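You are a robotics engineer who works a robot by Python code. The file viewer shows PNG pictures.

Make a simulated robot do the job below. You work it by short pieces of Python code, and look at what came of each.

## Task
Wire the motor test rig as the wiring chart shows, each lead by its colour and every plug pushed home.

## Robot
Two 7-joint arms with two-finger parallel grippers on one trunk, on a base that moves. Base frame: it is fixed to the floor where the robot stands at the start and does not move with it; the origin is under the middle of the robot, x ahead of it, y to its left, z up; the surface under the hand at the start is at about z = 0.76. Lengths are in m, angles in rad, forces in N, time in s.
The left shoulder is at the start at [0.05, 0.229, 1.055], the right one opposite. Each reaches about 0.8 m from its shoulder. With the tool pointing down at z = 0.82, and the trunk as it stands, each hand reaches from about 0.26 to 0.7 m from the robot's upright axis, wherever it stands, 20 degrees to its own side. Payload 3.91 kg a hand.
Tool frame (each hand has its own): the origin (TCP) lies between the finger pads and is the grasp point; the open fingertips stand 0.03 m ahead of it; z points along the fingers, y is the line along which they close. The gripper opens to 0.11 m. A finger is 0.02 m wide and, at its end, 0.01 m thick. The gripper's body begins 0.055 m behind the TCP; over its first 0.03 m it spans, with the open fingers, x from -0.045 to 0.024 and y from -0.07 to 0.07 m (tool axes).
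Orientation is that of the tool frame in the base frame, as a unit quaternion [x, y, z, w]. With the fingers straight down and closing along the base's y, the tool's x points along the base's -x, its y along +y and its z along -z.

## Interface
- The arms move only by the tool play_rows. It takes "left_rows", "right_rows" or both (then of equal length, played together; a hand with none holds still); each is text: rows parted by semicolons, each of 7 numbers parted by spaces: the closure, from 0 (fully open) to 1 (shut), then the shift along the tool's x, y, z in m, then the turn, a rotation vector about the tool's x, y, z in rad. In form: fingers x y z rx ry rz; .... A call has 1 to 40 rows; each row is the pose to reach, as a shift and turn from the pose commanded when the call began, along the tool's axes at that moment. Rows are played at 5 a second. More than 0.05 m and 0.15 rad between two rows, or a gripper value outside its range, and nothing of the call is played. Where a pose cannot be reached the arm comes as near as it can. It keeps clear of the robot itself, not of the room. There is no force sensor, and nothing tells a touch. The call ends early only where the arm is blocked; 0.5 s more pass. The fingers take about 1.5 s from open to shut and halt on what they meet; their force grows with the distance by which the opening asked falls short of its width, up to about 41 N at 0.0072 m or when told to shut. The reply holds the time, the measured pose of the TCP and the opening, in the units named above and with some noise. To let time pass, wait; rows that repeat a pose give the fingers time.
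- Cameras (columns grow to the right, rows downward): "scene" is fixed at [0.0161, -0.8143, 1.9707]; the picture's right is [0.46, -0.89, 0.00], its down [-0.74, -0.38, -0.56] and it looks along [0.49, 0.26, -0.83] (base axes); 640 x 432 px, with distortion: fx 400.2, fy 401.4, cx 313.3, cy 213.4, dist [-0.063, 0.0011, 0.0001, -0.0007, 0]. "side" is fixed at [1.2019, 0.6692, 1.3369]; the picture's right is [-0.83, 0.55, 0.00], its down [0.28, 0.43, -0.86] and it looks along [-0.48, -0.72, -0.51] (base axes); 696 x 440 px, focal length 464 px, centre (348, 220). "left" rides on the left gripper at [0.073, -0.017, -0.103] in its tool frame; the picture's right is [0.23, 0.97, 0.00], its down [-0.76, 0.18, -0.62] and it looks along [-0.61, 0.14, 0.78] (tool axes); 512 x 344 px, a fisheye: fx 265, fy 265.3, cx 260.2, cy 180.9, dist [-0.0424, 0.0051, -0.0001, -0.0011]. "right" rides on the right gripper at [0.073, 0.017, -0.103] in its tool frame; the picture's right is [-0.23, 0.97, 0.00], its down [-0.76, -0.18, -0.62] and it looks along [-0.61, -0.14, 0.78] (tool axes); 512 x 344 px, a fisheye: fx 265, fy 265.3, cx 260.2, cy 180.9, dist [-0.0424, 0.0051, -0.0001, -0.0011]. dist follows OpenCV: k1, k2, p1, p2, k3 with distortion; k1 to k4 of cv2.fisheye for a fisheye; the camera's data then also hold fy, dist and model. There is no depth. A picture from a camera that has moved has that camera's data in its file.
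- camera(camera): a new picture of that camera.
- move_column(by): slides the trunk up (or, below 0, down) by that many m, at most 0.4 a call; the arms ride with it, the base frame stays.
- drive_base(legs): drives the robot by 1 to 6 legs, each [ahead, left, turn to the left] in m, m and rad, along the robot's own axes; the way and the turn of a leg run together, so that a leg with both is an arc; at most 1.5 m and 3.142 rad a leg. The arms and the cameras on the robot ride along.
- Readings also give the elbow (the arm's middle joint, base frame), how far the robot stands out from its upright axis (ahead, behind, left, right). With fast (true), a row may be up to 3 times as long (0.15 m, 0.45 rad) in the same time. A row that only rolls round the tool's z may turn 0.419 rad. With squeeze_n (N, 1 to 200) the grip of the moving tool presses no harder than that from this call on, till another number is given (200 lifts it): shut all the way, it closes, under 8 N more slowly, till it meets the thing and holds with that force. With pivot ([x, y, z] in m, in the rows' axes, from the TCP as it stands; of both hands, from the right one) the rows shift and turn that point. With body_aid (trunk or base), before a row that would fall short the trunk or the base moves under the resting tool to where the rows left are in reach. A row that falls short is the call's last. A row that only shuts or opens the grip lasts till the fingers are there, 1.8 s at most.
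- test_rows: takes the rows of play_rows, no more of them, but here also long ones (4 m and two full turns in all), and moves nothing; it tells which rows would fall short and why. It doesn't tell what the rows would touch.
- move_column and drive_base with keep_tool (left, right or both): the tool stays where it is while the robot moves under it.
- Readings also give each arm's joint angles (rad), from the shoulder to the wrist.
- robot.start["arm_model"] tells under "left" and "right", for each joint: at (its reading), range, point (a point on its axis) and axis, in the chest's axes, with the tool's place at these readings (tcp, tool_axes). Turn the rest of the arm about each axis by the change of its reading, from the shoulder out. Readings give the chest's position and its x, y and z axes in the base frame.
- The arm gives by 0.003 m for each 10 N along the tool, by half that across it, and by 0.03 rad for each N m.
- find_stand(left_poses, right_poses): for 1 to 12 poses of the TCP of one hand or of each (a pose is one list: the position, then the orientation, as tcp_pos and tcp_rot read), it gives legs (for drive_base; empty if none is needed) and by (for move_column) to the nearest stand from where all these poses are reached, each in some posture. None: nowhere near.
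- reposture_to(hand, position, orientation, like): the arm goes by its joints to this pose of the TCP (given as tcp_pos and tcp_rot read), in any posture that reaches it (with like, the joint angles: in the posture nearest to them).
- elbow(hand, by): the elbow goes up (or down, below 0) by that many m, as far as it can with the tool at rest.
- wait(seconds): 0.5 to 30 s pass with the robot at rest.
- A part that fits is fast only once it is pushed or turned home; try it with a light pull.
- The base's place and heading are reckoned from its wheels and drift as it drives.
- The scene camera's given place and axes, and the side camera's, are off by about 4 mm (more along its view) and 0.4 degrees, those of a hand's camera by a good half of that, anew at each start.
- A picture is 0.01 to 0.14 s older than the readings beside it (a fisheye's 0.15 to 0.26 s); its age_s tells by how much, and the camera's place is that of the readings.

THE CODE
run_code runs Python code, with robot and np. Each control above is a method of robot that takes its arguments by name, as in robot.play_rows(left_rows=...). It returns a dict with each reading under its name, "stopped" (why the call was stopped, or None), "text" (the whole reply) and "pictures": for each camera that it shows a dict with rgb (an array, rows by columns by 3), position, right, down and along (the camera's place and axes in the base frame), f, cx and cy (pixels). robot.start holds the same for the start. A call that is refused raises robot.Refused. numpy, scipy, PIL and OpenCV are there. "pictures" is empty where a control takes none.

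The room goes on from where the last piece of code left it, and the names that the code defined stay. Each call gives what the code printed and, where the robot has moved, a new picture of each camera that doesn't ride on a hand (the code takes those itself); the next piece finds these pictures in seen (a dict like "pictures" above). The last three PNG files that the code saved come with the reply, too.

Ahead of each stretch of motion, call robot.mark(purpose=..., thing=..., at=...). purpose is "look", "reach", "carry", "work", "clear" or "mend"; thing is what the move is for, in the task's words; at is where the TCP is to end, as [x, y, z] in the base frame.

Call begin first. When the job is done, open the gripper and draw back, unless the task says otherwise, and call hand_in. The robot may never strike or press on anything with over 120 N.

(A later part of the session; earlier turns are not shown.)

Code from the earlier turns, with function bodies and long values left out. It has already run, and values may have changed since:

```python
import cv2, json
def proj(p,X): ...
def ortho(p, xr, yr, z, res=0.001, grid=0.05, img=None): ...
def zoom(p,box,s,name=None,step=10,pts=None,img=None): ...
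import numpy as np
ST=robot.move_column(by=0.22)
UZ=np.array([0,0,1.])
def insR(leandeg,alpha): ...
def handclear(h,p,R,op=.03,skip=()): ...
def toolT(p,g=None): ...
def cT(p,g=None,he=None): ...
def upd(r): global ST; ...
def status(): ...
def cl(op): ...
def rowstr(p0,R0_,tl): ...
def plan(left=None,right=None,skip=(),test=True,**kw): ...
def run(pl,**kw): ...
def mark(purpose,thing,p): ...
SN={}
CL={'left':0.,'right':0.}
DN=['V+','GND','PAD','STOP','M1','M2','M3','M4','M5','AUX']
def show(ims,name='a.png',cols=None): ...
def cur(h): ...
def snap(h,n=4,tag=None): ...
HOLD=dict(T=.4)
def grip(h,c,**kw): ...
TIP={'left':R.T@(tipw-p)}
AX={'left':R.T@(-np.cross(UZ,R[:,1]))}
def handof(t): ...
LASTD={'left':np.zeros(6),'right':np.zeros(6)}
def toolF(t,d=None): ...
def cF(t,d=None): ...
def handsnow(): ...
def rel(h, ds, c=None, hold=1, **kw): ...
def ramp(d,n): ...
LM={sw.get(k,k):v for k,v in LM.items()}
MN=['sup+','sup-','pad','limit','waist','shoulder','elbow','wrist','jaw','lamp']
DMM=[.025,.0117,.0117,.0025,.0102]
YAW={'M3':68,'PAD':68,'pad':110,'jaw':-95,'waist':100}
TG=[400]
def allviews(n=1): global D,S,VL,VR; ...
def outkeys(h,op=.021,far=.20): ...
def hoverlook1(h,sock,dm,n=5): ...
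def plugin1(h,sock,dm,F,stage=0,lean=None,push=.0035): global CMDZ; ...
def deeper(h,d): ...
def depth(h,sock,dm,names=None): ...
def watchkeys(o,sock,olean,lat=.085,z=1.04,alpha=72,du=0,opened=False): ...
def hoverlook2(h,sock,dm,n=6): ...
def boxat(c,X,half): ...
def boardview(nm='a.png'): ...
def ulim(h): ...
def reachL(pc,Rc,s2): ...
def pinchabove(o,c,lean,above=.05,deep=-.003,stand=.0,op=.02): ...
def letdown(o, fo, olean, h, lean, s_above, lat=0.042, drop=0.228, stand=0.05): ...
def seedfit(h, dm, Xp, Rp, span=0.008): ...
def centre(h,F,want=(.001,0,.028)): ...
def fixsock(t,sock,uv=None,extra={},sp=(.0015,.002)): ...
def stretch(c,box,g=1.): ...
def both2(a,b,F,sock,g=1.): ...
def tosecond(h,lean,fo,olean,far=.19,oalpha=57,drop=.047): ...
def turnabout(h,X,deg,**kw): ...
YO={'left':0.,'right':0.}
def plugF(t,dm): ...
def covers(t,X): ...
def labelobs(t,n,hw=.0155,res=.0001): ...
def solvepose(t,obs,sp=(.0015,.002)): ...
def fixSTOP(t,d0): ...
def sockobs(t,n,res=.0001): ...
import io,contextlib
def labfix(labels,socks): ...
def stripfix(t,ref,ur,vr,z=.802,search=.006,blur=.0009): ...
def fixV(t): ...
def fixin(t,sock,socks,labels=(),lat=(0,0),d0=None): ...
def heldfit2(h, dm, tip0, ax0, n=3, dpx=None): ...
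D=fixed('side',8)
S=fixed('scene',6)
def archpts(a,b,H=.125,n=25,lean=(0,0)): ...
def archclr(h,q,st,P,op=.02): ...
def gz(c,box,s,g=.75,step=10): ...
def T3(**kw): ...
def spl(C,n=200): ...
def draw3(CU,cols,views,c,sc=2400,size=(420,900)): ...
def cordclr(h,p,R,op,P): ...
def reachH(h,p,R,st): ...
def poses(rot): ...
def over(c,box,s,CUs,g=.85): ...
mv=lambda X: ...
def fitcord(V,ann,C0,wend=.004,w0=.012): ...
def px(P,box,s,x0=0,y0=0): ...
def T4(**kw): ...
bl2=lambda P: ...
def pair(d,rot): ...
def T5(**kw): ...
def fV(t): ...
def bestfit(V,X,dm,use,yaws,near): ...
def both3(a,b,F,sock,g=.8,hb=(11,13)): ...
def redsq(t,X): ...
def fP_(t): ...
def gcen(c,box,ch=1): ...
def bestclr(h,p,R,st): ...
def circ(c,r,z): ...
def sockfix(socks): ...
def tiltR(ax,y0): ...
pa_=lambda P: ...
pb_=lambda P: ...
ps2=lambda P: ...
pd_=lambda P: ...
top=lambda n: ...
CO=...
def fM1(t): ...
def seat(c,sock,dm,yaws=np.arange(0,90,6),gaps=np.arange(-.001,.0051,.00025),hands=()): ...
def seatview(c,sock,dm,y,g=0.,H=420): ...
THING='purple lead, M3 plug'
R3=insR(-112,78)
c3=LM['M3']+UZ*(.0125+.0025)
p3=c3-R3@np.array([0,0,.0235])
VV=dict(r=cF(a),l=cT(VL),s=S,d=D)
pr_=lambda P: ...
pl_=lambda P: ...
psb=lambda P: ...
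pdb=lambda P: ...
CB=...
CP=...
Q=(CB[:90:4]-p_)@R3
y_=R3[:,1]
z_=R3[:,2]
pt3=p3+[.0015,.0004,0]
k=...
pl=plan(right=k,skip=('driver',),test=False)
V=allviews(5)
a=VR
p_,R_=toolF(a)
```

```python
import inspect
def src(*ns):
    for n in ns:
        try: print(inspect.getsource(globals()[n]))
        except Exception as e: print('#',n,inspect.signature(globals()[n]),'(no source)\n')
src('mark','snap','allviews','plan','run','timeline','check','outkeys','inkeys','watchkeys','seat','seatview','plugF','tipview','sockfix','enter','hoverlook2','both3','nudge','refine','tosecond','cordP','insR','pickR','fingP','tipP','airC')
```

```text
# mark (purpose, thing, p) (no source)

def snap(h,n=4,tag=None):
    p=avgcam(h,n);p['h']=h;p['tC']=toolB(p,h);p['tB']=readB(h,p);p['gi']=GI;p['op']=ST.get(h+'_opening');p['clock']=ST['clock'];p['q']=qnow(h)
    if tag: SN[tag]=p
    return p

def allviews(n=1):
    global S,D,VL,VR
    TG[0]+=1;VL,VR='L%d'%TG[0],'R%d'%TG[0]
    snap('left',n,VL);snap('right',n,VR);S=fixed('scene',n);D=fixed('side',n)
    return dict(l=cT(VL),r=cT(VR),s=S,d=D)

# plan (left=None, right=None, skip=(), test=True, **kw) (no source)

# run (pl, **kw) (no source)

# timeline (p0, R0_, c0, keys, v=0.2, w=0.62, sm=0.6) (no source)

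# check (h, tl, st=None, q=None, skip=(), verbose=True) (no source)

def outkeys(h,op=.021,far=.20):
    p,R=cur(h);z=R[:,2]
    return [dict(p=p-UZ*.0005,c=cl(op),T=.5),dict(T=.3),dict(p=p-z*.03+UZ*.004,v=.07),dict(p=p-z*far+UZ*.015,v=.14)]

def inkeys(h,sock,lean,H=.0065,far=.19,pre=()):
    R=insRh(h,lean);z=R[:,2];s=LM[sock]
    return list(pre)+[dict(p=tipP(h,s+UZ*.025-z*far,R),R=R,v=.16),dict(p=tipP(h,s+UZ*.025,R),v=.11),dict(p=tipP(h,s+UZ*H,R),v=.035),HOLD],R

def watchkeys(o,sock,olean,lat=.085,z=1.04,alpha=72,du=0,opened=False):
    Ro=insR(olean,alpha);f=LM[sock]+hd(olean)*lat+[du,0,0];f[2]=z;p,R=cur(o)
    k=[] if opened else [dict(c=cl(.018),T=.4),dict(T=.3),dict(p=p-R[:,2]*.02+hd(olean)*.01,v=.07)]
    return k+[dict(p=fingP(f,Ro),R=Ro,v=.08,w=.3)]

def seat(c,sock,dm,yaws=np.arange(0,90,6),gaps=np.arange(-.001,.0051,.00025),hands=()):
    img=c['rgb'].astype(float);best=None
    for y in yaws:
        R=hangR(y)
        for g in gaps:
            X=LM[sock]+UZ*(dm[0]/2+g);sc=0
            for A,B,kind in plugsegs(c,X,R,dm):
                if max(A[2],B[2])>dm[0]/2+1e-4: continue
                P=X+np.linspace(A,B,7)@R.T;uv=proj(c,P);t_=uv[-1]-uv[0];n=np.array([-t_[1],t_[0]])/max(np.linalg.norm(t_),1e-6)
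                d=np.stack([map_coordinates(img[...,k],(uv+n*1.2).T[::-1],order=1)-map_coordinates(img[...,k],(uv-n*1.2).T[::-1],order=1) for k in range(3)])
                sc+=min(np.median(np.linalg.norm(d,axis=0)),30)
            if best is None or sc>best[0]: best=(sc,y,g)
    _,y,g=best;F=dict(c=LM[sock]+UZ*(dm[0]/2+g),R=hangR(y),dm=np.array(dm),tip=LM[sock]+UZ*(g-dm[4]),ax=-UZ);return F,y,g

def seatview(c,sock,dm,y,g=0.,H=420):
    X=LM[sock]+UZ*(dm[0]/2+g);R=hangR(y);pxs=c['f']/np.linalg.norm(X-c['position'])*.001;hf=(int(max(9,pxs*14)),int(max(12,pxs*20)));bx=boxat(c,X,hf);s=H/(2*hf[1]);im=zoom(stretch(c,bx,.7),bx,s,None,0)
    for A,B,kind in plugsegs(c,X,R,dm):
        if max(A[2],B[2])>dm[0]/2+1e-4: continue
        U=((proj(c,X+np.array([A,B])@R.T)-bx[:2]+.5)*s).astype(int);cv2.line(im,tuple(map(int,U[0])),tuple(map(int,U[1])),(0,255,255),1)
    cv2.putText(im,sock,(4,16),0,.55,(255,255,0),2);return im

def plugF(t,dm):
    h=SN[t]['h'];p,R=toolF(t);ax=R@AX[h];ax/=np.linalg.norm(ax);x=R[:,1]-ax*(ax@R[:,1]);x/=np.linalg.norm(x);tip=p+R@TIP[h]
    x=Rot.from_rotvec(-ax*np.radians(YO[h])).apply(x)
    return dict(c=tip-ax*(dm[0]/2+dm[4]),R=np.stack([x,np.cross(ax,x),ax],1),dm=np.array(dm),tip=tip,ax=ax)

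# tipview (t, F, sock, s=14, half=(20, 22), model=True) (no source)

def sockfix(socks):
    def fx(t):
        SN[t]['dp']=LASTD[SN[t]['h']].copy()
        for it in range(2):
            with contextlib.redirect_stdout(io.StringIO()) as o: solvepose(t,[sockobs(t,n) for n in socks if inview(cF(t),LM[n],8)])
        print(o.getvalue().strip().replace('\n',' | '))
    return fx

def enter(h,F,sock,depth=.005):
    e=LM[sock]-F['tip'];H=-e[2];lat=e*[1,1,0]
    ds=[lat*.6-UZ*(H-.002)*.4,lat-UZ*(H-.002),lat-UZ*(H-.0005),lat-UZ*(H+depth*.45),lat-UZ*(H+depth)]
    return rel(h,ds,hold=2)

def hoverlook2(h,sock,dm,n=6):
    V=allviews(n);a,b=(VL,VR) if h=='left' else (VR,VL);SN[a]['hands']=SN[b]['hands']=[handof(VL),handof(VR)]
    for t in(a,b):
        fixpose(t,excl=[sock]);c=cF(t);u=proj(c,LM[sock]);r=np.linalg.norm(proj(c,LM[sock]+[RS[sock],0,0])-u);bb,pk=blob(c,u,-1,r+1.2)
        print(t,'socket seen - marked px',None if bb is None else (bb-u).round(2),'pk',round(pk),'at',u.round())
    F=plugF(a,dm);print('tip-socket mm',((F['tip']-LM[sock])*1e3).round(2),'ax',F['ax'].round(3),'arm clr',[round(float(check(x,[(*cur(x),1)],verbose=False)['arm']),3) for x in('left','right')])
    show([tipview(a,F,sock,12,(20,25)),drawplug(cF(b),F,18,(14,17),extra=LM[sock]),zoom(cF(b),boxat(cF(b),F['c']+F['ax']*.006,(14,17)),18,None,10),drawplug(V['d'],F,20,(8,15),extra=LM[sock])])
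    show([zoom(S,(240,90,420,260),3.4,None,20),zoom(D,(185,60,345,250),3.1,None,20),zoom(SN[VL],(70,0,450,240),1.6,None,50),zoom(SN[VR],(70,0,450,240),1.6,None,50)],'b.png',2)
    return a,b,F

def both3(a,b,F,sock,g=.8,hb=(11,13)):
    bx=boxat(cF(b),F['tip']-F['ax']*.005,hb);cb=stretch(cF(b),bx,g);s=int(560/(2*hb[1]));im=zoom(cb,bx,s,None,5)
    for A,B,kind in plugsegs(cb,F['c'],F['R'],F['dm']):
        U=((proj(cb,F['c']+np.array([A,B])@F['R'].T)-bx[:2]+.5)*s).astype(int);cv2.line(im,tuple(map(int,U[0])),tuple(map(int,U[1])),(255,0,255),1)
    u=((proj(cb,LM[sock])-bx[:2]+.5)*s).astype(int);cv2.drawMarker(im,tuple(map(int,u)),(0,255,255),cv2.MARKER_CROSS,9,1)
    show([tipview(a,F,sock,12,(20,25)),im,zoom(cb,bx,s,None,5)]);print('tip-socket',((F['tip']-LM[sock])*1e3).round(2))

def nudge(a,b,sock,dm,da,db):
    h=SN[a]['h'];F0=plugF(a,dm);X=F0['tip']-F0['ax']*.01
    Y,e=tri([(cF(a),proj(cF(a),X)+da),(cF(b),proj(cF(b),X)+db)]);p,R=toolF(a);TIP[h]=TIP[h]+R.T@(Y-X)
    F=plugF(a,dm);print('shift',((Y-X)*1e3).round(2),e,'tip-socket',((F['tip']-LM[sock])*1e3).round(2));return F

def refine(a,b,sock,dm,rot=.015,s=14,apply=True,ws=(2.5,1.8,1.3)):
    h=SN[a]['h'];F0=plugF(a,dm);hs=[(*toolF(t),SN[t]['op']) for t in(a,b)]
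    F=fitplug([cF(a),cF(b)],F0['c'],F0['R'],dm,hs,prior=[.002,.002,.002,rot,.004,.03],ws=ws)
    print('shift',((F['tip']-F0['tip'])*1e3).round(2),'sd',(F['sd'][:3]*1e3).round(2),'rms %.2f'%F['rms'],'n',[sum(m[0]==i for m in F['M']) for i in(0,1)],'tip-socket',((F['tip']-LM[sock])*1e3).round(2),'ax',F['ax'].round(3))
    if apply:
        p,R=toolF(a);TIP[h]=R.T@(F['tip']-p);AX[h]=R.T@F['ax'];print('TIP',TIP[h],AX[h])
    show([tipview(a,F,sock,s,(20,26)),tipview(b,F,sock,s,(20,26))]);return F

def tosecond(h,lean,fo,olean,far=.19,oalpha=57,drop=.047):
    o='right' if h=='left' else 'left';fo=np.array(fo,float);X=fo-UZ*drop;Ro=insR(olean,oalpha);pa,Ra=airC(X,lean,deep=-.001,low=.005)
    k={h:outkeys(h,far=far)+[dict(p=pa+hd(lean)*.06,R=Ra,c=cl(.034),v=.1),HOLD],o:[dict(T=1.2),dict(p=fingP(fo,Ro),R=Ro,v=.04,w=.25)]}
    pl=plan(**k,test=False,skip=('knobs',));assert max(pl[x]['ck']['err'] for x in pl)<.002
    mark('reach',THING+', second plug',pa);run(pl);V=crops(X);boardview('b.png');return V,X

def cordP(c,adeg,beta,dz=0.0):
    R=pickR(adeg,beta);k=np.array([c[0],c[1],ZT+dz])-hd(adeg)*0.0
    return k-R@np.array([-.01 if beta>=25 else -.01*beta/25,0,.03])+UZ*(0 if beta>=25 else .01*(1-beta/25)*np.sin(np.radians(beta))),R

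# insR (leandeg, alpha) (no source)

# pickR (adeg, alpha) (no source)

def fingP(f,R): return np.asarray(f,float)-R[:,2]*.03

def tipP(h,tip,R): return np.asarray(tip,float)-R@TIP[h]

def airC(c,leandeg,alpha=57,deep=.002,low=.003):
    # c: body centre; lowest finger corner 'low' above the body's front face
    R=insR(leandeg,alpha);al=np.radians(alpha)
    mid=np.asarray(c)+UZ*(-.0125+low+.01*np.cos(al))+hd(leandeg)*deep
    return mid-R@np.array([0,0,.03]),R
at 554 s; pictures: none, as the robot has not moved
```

```python
V=allviews(4)
sockfix(['wrist','M5'])(VR)
c=cF(VR);p,R=toolF(VR)
print('TCP',p.round(4),'op',ST['right_opening'])
Fm,y,g=seat(c,'M3',DMM,yaws=np.arange(54,84,3))
print(y,g,'centre in tool',(R.T@(Fm['c']-p)*1e3).round(1))
bx=boxat(c,LM['M3']+UZ*.015,(60,55))
show([zoom(stretch(c,bx,.8),bx,6,None,10),seatview(c,'M3',DMM,y,g,H=660)])
show([zoom(SN[VR],(0,0,512,344),1.8,None,50),zoom(SN[VL],(0,0,512,344),1.8,None,50)],'b.png',1)
boardview('c.png')
```

```text
R520 wrist socket off mm [-0.01 -0.04] | R520 M5 socket off mm [0.01 0.02] | R520 [-0.5  0.3 -0.5  0.  -0.2  1. ] [[0.04, 0.04], [-0.02, -0.04]]
TCP [ 0.8311 -0.2494  0.8403] op 0.0242
72 0.0045 centre in tool [-0.7 -1.2 21.6]
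at 554 s; pictures: a.png, b.png, c.png
```

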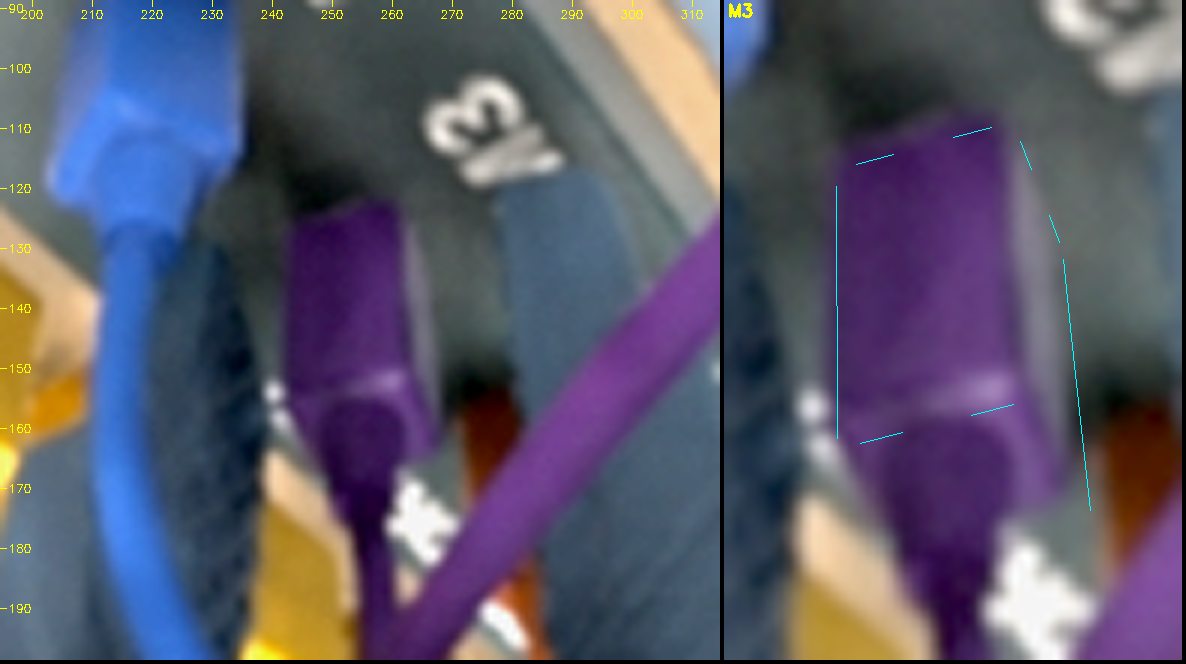

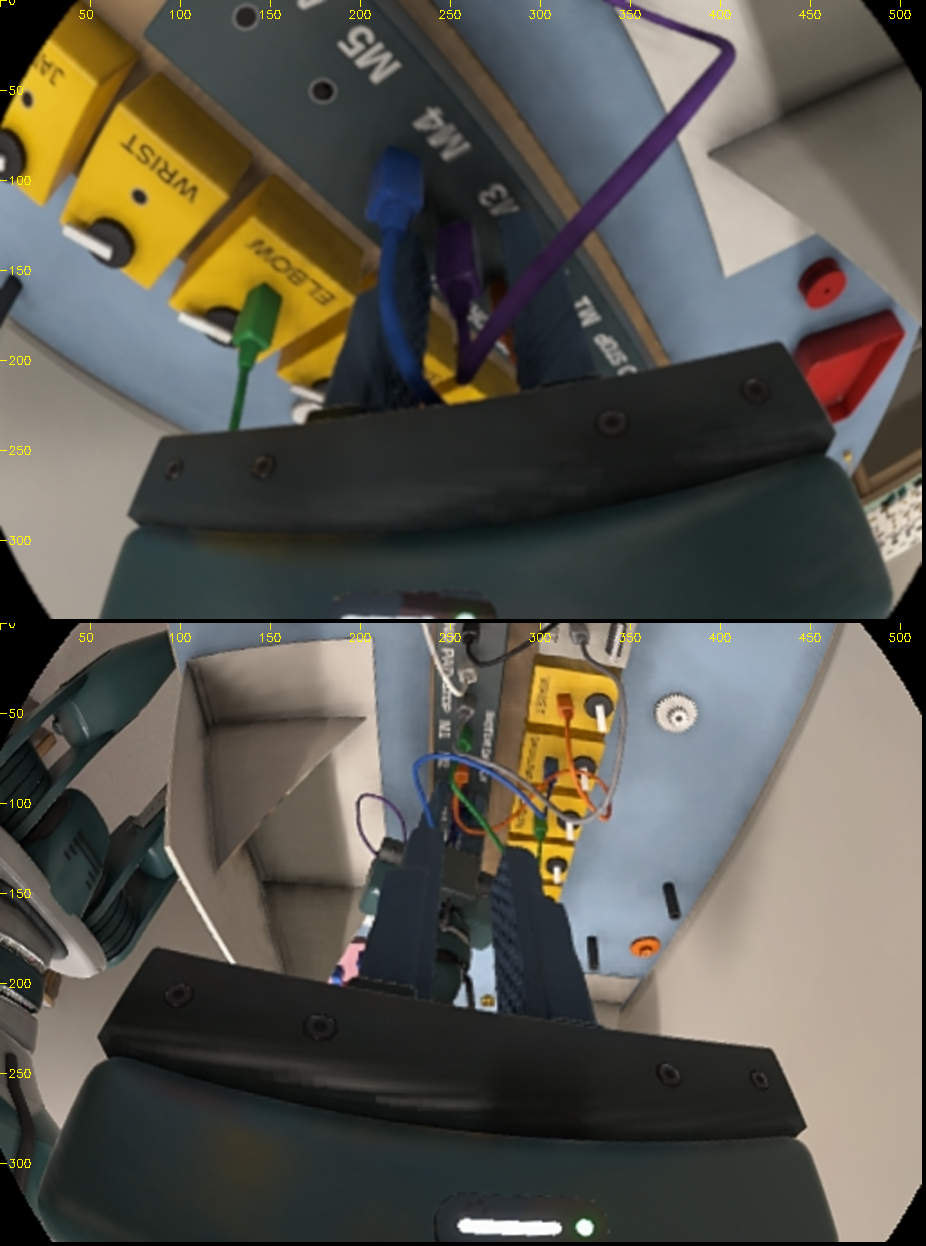

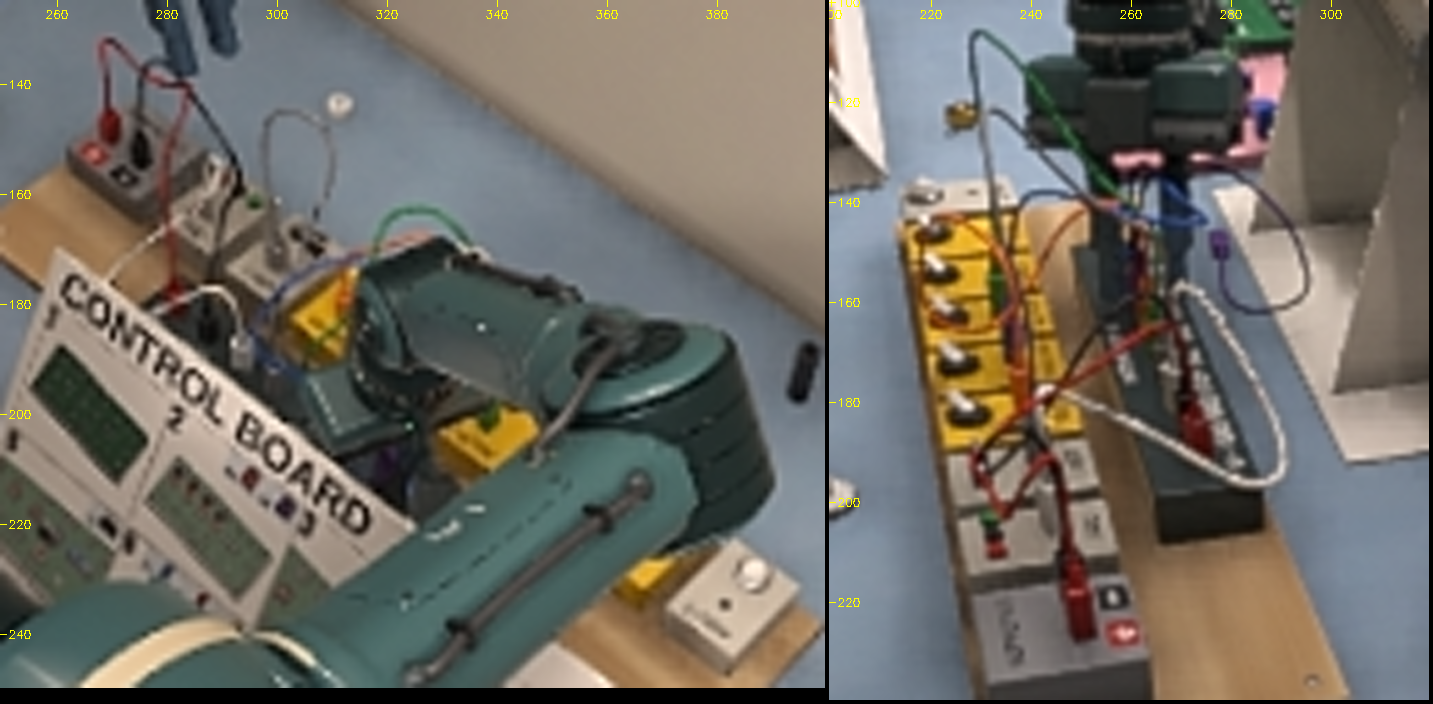

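```python
p,R=cur('right');d=-R[:,1]*.0015
mark('mend',THING,p+d)
rel('right',ramp(d,2),c=cl(.018),hold=0)
grip('right',1.0)
V=allviews(4);sockfix(['wrist','M5'])(VR)
c=cF(VR);p,R=toolF(VR)
bx=boxat(c,LM['M3']+UZ*.015,(60,55))
show([zoom(stretch(c,bx,.8),bx,5,None,10)]+[seatview(c,'M3',DMM,68,g,H=550) for g in (.0025,)])
print(p,ST['right_opening'])
```

```text
right moved [ 2.3 -1.   0. ] asked [ 1.4 -0.6 -0. ] op 0.0184 t 555.4
right opening 0.011 t 556.2
R521 wrist socket off mm [-0.   -0.01] | R521 M5 socket off mm [0. 0.] | R521 [-1.3  0.7 -0.4  0.1  0.   0.1] [[0.01, 0.01], [0.0, -0.01]]
[ 0.8327 -0.2501  0.8405] 0.011
at 556 s; pictures: scene, side, a.png
```

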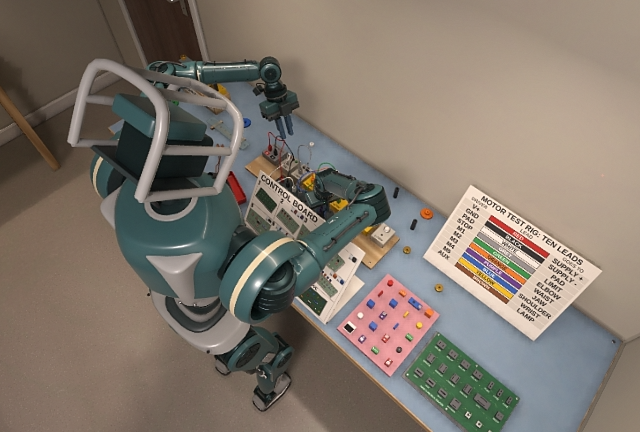

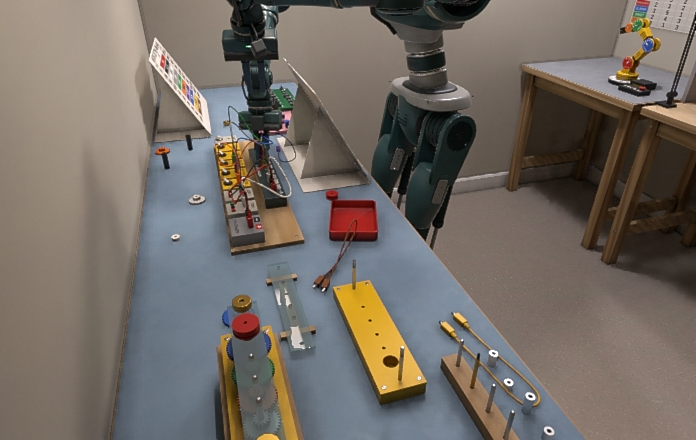

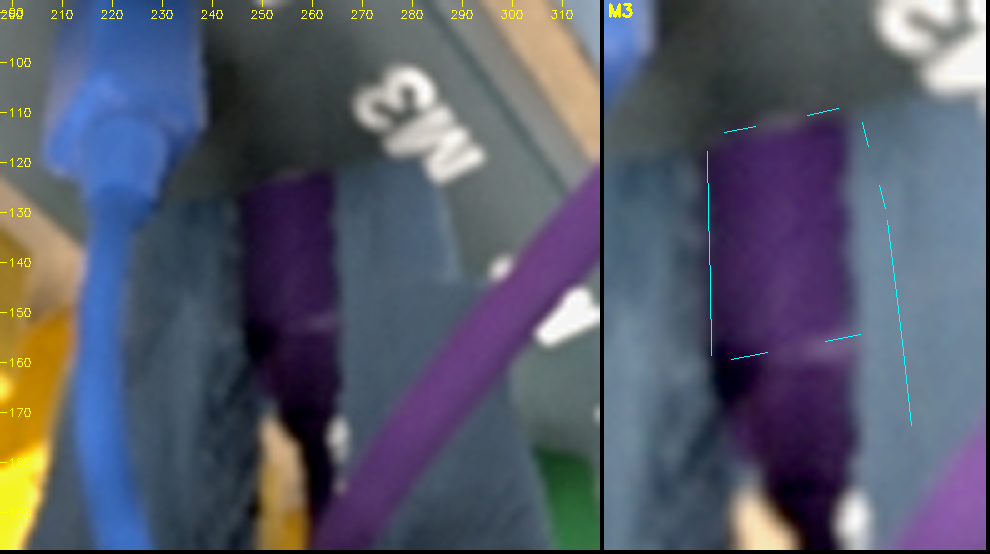

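```python
YO['right']=0
tip0=LM['M3']+UZ*(.0027-DMM[4])
TIP['right']=R.T@(tip0-p);AX['right']=R.T@(-UZ)
Fq=plugF(VR,DMM);print((Fq['tip']-LM['M3'])*1e3)
mark('mend',THING,cur('right')[0]-UZ*.0027)
rel('right',ramp([0,0,-.0064],4),hold=2)
V=allviews(4);sockfix(['wrist','M5'])(VR);Fq=plugF(VR,DMM);print('tip',(Fq['tip']-LM['M3'])*1e3)
c=cF(VR);bx=boxat(c,LM['M3']+UZ*.015,(60,55))
show([zoom(stretch(c,bx,.8),bx,5,None,10)]+[seatview(c,'M3',DMM,68,g,H=550) for g in (.0,)])
```

```text
[ 0.   0.  -7.5]
right moved [ 0.4  0.6 -1.8] asked [ 0.   0.  -6.4] op 0.0107 t 557.5
R522 wrist socket off mm [0.01 0.02] | R522 M5 socket off mm [ 0.   -0.01] | R522 [-1.6  0.  -0.6  0.1  0.3 -0.9] [[-0.02, -0.03], [0.02, 0.02]]
tip [ 0.0234  0.071  -9.5414]
at 558 s; pictures: scene, side, a.png
```

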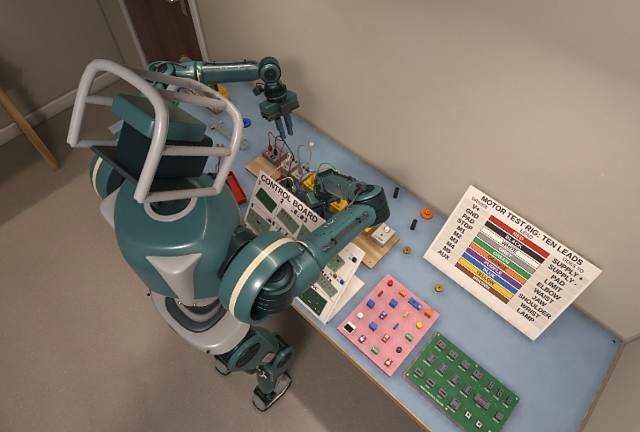

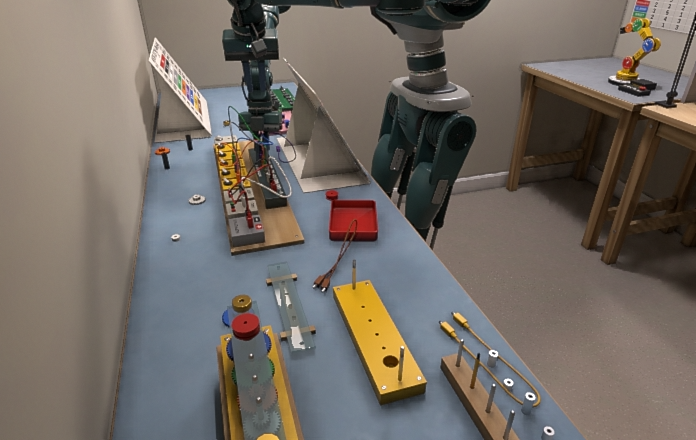

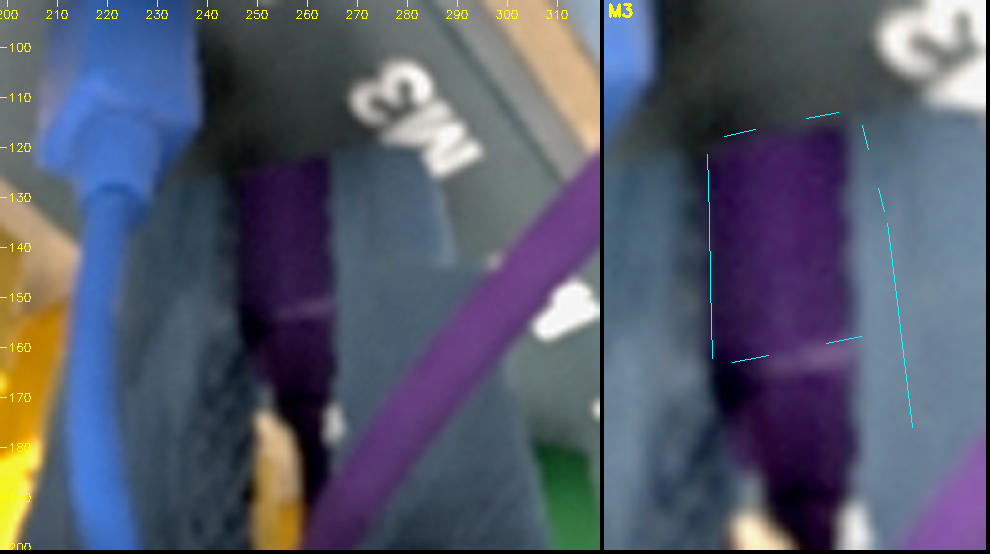

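```python
z0=(Fq['tip']-LM['M3'])[2];CMDZ=-.0075-.0064
rel('right',ramp([0,0,-.0025],2),hold=2);CMDZ-=.0025
V=allviews(4);sockfix(['wrist','M5'])(VR);Fq=plugF(VR,DMM);print('tip',(Fq['tip']-LM['M3'])*1e3)
im1=seatview(cF(VR),'M3',DMM,68,0,H=550)
up=((Fq['tip']-LM['M3'])[2]-CMDZ)+.0017;print(up)
rel('right',ramp([0,0,up],4),hold=2);CMDZ+=up
V=allviews(4);sockfix(['wrist','M5'])(VR);Fq=plugF(VR,DMM);print('tip',(Fq['tip']-LM['M3'])*1e3)
im2=seatview(cF(VR),'M3',DMM,68,0,H=550)
show([im1,im2])
```

```text
right moved [-0.1  0.5 -1.8] asked [ 0.   0.  -2.5] op 0.0107 t 558.4
R523 wrist socket off mm [-0.    0.01] | R523 M5 socket off mm [-0. -0.] | R523 [-1.4 -0.4 -0.2 -0.   0.1 -0.4] [[-0.01, -0.01], [0.01, 0.0]]
tip [  0.0576   0.1047 -10.8858]
0.007214219997119457
right moved [0.1 0.  0. ] asked [0.  0.  7.2] op 0.0107 t 559.7
R524 wrist socket off mm [-0.01  0.  ] | R524 M5 socket off mm [0.01 0.  ] | R524 [-1.6 -0.4 -0.  -0.1 -0.  -0.2] [[-0.01, 0.01], [0.01, -0.01]]
tip [ -0.0431   0.1113 -10.7518]
at 560 s; pictures: scene, side, a.png
```

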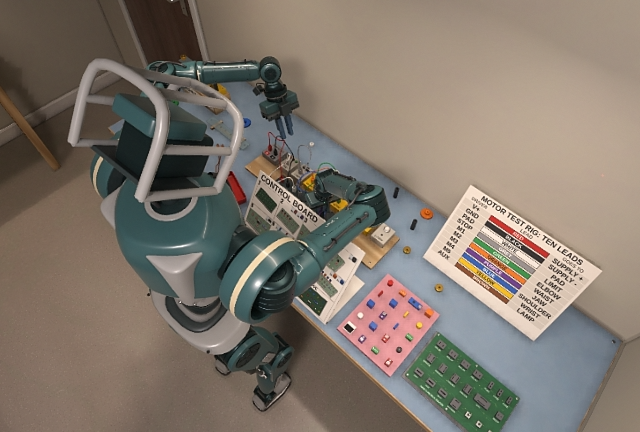

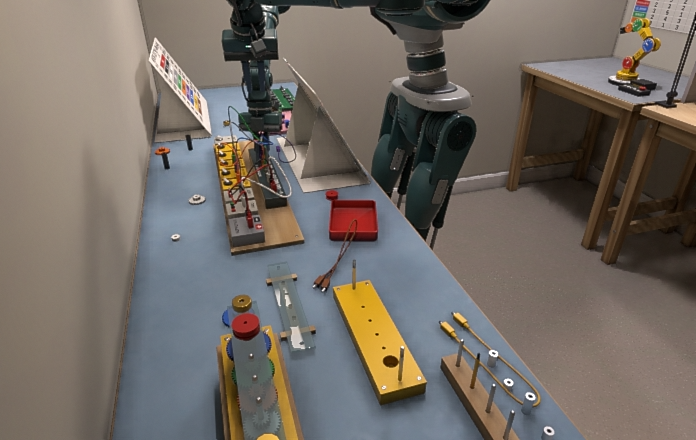

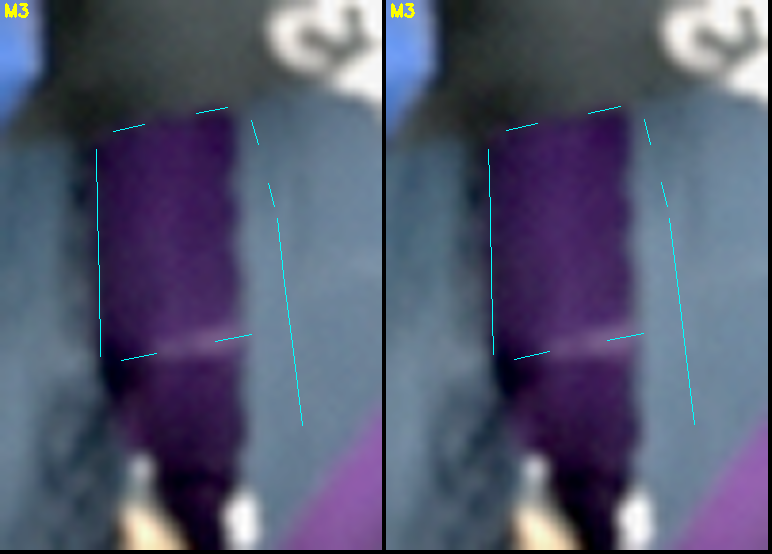

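```python
import linecache
ks=[k for k in linecache.cache if k.startswith('code')];print(len(ks),ks[:5],ks[-5:])
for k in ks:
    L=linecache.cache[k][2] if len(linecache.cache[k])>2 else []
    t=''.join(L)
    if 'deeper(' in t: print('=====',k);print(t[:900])
ims=[]
for t in ['R521','R522','R523','R524']:
    c=cF(t);bx=(235,112,280,175);im=zoom(stretch(c,bx,.6),bx,8,None,5);cv2.putText(im,t,(40,490),0,.6,(255,255,0),2);ims.append(im)
show(ims)
```

```text
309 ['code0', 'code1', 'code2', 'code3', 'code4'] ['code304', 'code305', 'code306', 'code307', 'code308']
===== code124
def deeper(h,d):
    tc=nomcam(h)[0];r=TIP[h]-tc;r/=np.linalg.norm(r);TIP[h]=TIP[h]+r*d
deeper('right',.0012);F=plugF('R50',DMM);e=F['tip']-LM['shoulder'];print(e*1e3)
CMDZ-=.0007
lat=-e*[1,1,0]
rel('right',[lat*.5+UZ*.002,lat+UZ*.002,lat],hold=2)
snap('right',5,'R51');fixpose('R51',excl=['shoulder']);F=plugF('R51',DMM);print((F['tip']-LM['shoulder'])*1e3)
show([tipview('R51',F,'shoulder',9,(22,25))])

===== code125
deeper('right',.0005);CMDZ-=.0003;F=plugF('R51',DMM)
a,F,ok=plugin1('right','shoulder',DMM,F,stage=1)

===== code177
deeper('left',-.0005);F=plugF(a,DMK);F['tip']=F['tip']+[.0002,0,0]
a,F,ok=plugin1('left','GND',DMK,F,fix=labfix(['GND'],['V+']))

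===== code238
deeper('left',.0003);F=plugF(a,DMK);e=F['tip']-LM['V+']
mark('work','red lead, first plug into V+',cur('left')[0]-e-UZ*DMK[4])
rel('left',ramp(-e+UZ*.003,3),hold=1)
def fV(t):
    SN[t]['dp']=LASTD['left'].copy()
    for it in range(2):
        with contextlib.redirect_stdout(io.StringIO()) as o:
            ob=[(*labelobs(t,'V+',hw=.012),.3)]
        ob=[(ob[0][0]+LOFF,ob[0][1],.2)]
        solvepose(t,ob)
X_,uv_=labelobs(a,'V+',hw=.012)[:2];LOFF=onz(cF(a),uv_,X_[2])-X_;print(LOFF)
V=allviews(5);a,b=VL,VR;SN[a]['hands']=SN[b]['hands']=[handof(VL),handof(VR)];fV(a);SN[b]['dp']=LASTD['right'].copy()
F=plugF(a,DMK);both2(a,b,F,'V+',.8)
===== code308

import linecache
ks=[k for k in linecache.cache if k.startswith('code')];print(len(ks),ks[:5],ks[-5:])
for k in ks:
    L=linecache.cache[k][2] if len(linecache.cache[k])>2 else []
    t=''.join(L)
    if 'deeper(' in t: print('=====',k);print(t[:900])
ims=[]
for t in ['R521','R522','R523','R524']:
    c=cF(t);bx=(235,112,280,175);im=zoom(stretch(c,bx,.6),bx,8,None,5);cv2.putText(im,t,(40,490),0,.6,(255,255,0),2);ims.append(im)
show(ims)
at 560 s; pictures: a.png
```

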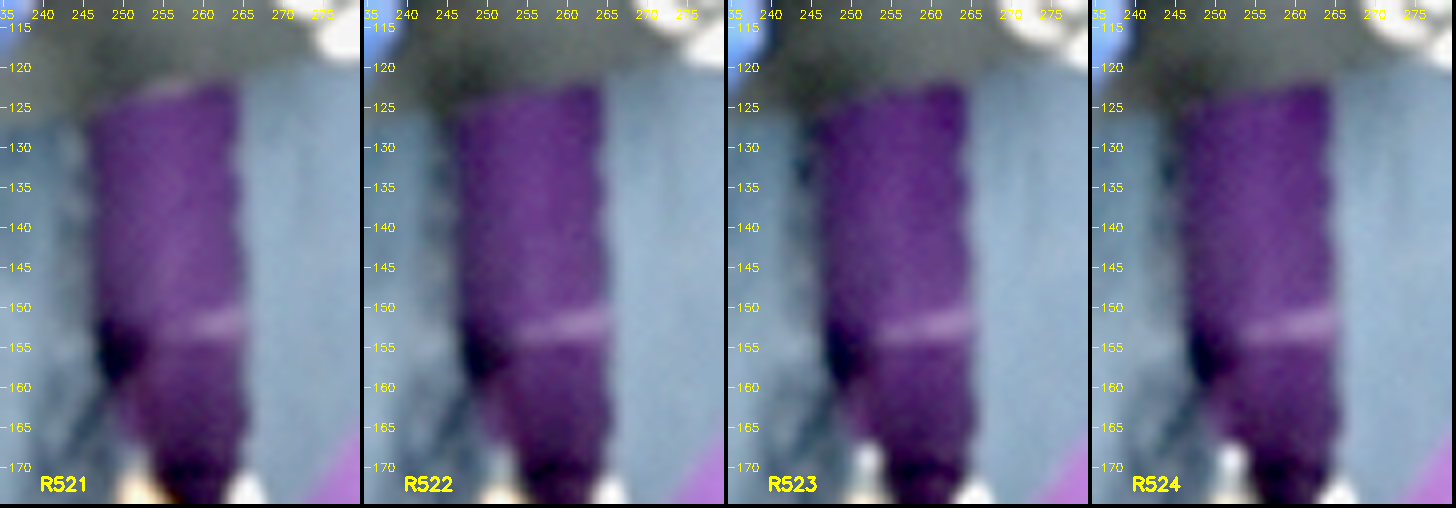

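```python
tags=sorted([t for t in SN if t[0] in 'LR' and t[1:].isdigit()],key=lambda t:(SN[t]['clock'],int(t[1:])))
rows=[]
for t in tags:
    p_=SN[t]
    if p_.get('op') is None or not(.008<p_['op']<.017): continue
    try: p,R=toolF(t)
    except Exception as e: continue
    f=p+R[:,2]*.024
    n=min(MN+DN,key=lambda n:np.linalg.norm((LM[n]-f)[:2]))
    if np.linalg.norm((LM[n]-f)[:2])<.012 and f[2]<.85:
        pr,Rr=toolT(p_);fr=pr+Rr[:,2]*.024
        rows.append((t,p_['clock'],n,(f[2]-LM[n][2])*1e3,(fr[2]-LM[n][2])*1e3,p_['op']))
last=None
for r in rows:
    if r[2]!=last: print();print(r[2],end=': ');last=r[2]
    print('%s t%.1f z%.1f/%.1f'%(r[0],r[1],r[3],r[4]),end=' | ')
```

```text
pad: L10 t56.8 z28.4/29.9 | L11 t57.7 z27.3/27.7 | L101 t58.8 z21.4/21.8 | L102 t60.3 z11.1/12.0 | L103 t61.4 z11.1/12.1 | 
PAD: R104 t63.9 z32.8/32.6 | R105 t65.4 z24.8/25.0 | R106 t66.9 z14.6/13.3 | R107 t68.0 z14.5/13.3 | 
jaw: R108 t116.4 z30.8/30.7 | R109 t117.9 z22.0/22.8 | R110 t119.2 z14.7/15.1 | R111 t120.3 z14.7/15.2 | 
M3: L201 t122.6 z30.5/30.7 | L112 t124.1 z20.7/20.1 | L113 t125.4 z14.2/15.0 | L114 t126.5 z14.4/15.1 | 
waist: L42 t168.0 z30.1/30.1 | L202 t168.0 z29.6/30.1 | L115 t169.5 z22.1/21.7 | L116 t170.8 z16.2/15.8 | L117 t171.9 z16.2/16.0 | 
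M2: R43 t174.2 z31.3/31.3 | R203 t174.2 z31.9/31.3 | R118 t175.9 z20.9/22.0 | R119 t177.2 z14.0/13.4 | R120 t178.3 z14.1/13.6 | 
shoulder: R406 t217.8 z35.6/35.0 | R50 t219.3 z27.0/26.6 | R407 t219.3 z27.0/26.6 | R51 t220.4 z24.7/24.0 | R408 t221.7 z19.3/18.6 | R409 t221.7 z19.4/18.6 | R410 t222.6 z19.3/18.5 | R411 t223.7 z19.5/18.7 | 
M4: R415 t236.3 z33.6/32.7 | R416 t237.8 z22.5/20.5 | R417 t239.1 z16.3/15.7 | R418 t240.2 z16.3/15.8 | 
limit: L55 t292.5 z37.6/37.6 | L428 t292.5 z36.1/37.6 | L429 t294.0 z26.8/26.6 | L430 t295.3 z16.3/15.5 | L431 t296.8 z16.5/15.6 | 
STOP: L437 t312.2 z35.2/35.3 | L438 t313.7 z24.7/25.8 | L439 t315.0 z15.1/16.7 | L440 t316.7 z14.4/16.8 | 
GND: L443 t345.8 z34.0/36.4 | L444 t347.3 z23.7/24.2 | L445 t348.6 z11.4/11.1 | L59 t349.7 z11.4/11.2 | L446 t349.7 z11.4/11.2 | L60 t350.6 z11.4/11.2 | 
sup-: L450 t363.0 z39.3/39.9 | L451 t364.5 z28.3/27.3 | L452 t365.8 z16.8/16.9 | L453 t367.1 z17.3/16.9 | L454 t367.1 z16.9/16.9 | 
V+: L474 t447.0 z39.8/39.6 | L475 t447.9 z36.0/36.1 | L476 t449.4 z27.0/27.5 | L477 t450.7 z16.2/16.9 | L478 t452.0 z16.0/16.8 | L479 t452.0 z16.8/16.8 | 
sup+: L485 t470.0 z39.0/40.1 | L486 t471.5 z29.2/30.0 | L487 t472.8 z17.3/17.1 | L488 t474.5 z17.1/17.3 | L489 t474.5 z17.3/17.3 | 
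elbow: R501 t508.2 z34.7/34.5 | R502 t509.9 z34.6/34.5 | R503 t511.4 z22.5/22.7 | R504 t512.7 z15.5/14.5 | R505 t513.8 z15.6/14.6 | 
M1: R513 t542.6 z33.3/33.5 | R514 t544.1 z26.6/23.9 | R515 t544.1 z23.8/23.9 | R516 t545.4 z17.3/17.8 | R517 t546.5 z17.3/17.8 | 
M3: R521 t556.2 z14.7/15.1 | R522 t557.5 z12.7/13.3 | R523 t558.4 z11.4/11.5 | R524 t559.7 z11.5/11.5 |
at 560 s; pictures: none, as the robot has not moved
```

```python
def dep(h,sock,dm,fx,n=5):
    TG[0]+=1;t='%s%d'%(h[0].upper(),TG[0]);snap(h,n,t);SN[t]['hands']=handsnow()
    with contextlib.redirect_stdout(io.StringIO()): fx(t)
    F=plugF(t,dm);e=F['tip']-LM[sock];print(t,'tip',(e*1e3).round(2),'cmd %.1f'%(CMDZ*1e3),'force ~%.0f N'%((e[2]-CMDZ)/.0003));return t,F,e
fx=sockfix(['wrist','M5'])
mark('mend',THING,cur('right')[0])
dz=-.0108-.009-CMDZ
rel('right',ramp([0,0,dz],4),hold=1);CMDZ+=dz
t,Fq,e=dep('right','M3',DMM,fx)
show([seatview(cF(t),'M3',DMM,68,0,H=550),zoom(stretch(cF(t),(235,112,280,175),.6),(235,112,280,175),8,None,5)])
```

```text
right moved [-0.1 -0.  -0.1] asked [  0.    0.  -10.6] op 0.0107 t 560.8
R525 tip [  0.1    0.09 -10.93] cmd -19.8 force ~30 N
at 561 s; pictures: scene, side, a.png
```

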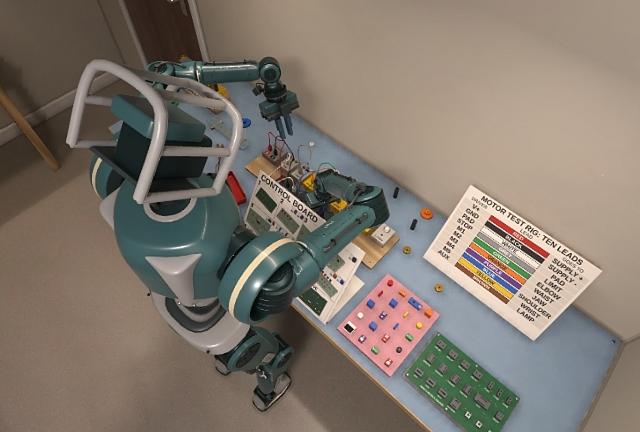

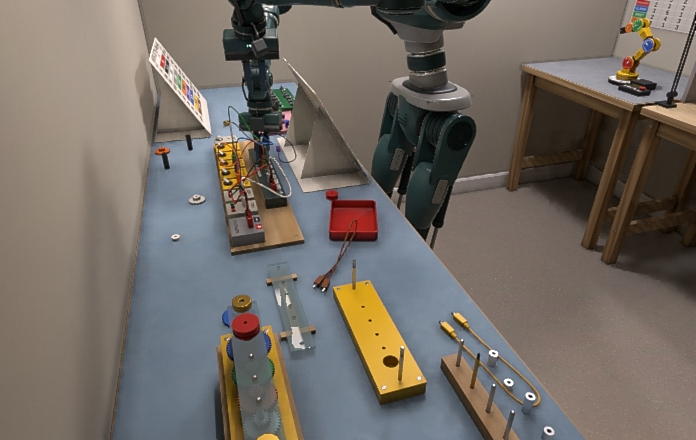

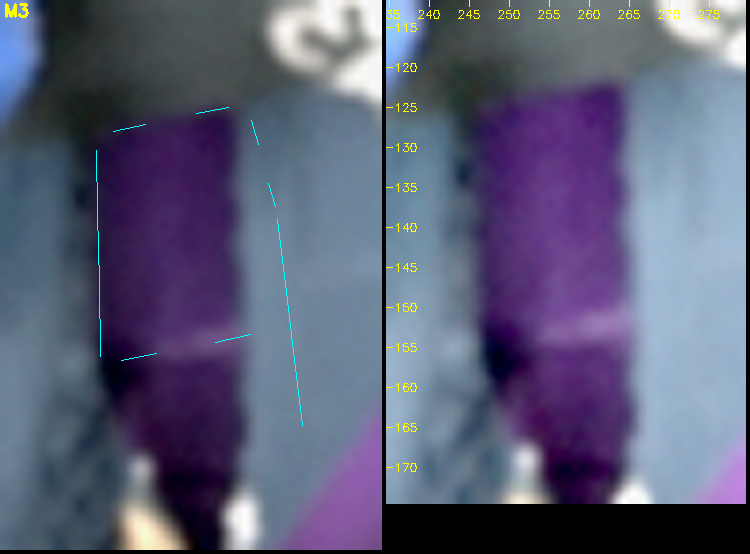

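```python
up=-.0108-CMDZ
p,R=cur('right');mark('clear',THING,p)
rows=[(p+UZ*up*s,R,1.0) for s in(.3,.8,1)]+[(p+UZ*up,R,cl(.024))]*4
r=upd(robot.play_rows(right_rows=rowstr(p,R,rows)));CL['right']=cl(.024);print(r['right_opening'],r['clock'])
V=allviews(8);sockfix(['wrist','M5'])(VR);c=cF(VR)
ims=[]
for s_,ys in(('M3',np.arange(60,78,2)),('M4',np.arange(0,90,3)),('elbow',np.arange(0,90,3))):
    Fm,y,g=seat(c,s_,DMM,yaws=ys,gaps=np.arange(-.001,.003,.0001));print(s_,y,round(g*1e3,2),YAW.get(s_))
    ims.append(seatview(c,s_,DMM,y,0,H=600))
show(ims)
```

```text
0.0238 562.5
R526 wrist socket off mm [-0.01 -0.01] | R526 M5 socket off mm [0.01 0.01] | R526 [-1.4  1.2  0.2 -0.  -0.1  0.3] [[0.01, 0.02], [0.01, -0.02]]
M3 68 1.8 68
M4 24 1.6 -68
elbow 81 2.8 -97.00008132004713
at 563 s; pictures: scene, side, a.png
```

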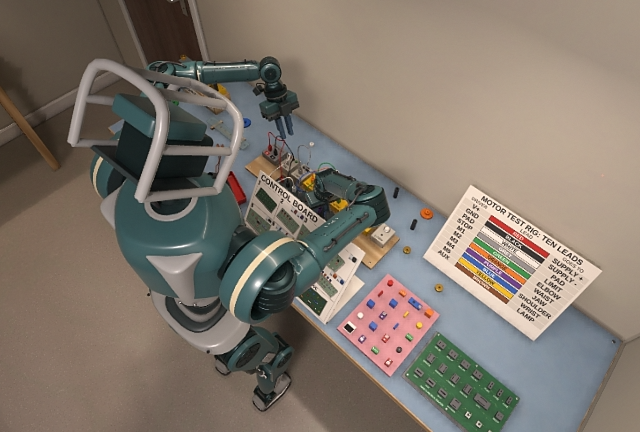

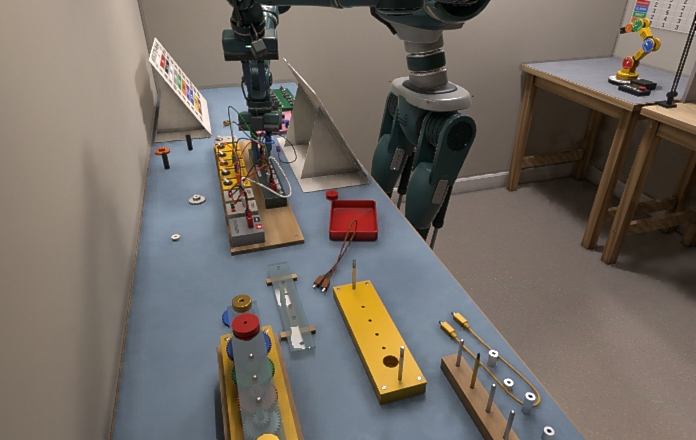

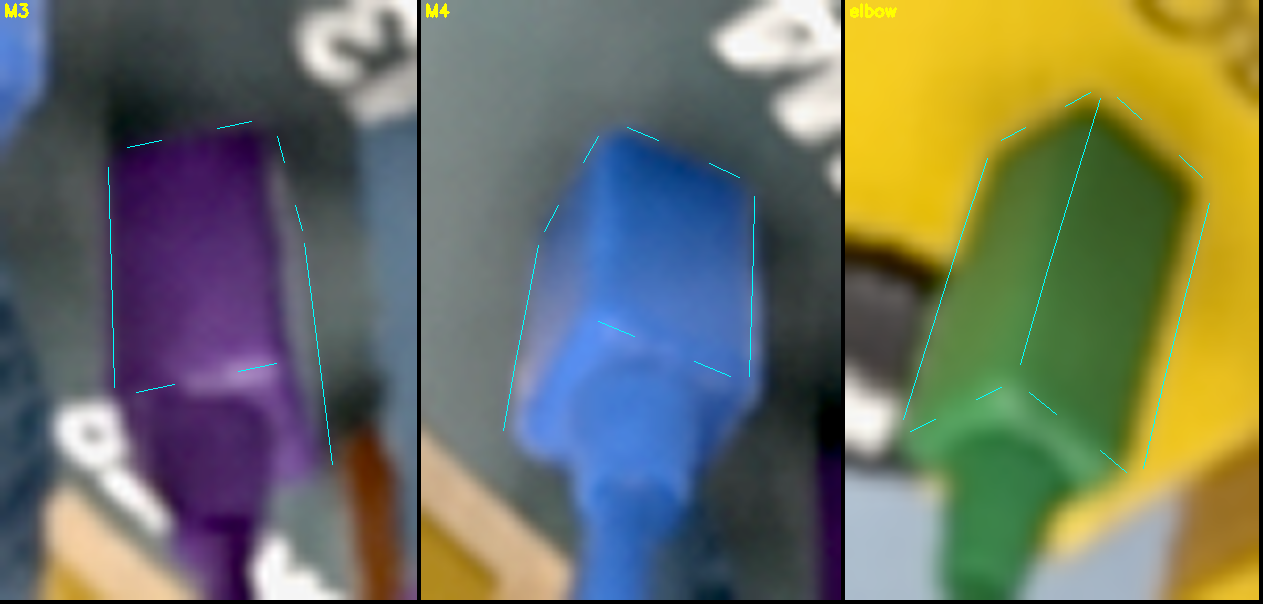

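```python
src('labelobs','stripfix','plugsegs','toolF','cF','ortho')
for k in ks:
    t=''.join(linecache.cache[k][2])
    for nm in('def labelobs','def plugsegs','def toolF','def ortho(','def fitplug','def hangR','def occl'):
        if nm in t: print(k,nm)
c=cF('R526')
show([ortho(c,(.79,.96),(-.42,-.2),.802,.0002,.02)])
```

```text
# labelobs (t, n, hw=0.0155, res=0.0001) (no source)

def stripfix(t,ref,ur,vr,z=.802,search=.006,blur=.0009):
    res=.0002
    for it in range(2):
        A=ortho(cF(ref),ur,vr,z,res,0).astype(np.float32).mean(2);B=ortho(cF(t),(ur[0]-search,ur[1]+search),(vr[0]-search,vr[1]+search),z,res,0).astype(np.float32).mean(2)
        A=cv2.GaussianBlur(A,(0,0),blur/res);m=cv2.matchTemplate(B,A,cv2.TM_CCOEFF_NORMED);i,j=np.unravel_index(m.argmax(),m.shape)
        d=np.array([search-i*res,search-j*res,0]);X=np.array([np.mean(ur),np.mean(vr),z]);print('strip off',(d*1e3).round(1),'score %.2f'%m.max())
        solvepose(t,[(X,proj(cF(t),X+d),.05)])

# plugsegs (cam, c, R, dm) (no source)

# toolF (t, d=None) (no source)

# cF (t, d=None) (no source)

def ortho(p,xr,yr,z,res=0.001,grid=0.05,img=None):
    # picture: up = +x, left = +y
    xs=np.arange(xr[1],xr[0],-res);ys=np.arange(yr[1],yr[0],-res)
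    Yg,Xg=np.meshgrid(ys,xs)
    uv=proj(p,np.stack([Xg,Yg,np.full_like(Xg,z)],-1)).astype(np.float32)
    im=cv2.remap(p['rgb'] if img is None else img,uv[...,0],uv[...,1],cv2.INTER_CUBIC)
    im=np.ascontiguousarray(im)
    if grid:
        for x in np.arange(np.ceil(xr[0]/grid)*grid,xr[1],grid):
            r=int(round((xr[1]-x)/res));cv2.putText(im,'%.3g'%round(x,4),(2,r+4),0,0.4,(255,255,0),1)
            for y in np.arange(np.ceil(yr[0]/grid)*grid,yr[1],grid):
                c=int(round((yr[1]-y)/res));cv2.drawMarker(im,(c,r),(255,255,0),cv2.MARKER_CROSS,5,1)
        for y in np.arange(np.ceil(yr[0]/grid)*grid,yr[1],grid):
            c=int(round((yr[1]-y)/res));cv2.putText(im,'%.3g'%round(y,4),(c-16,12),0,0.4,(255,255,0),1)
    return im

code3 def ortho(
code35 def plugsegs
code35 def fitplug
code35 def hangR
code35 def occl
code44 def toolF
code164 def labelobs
at 563 s; pictures: a.png
```

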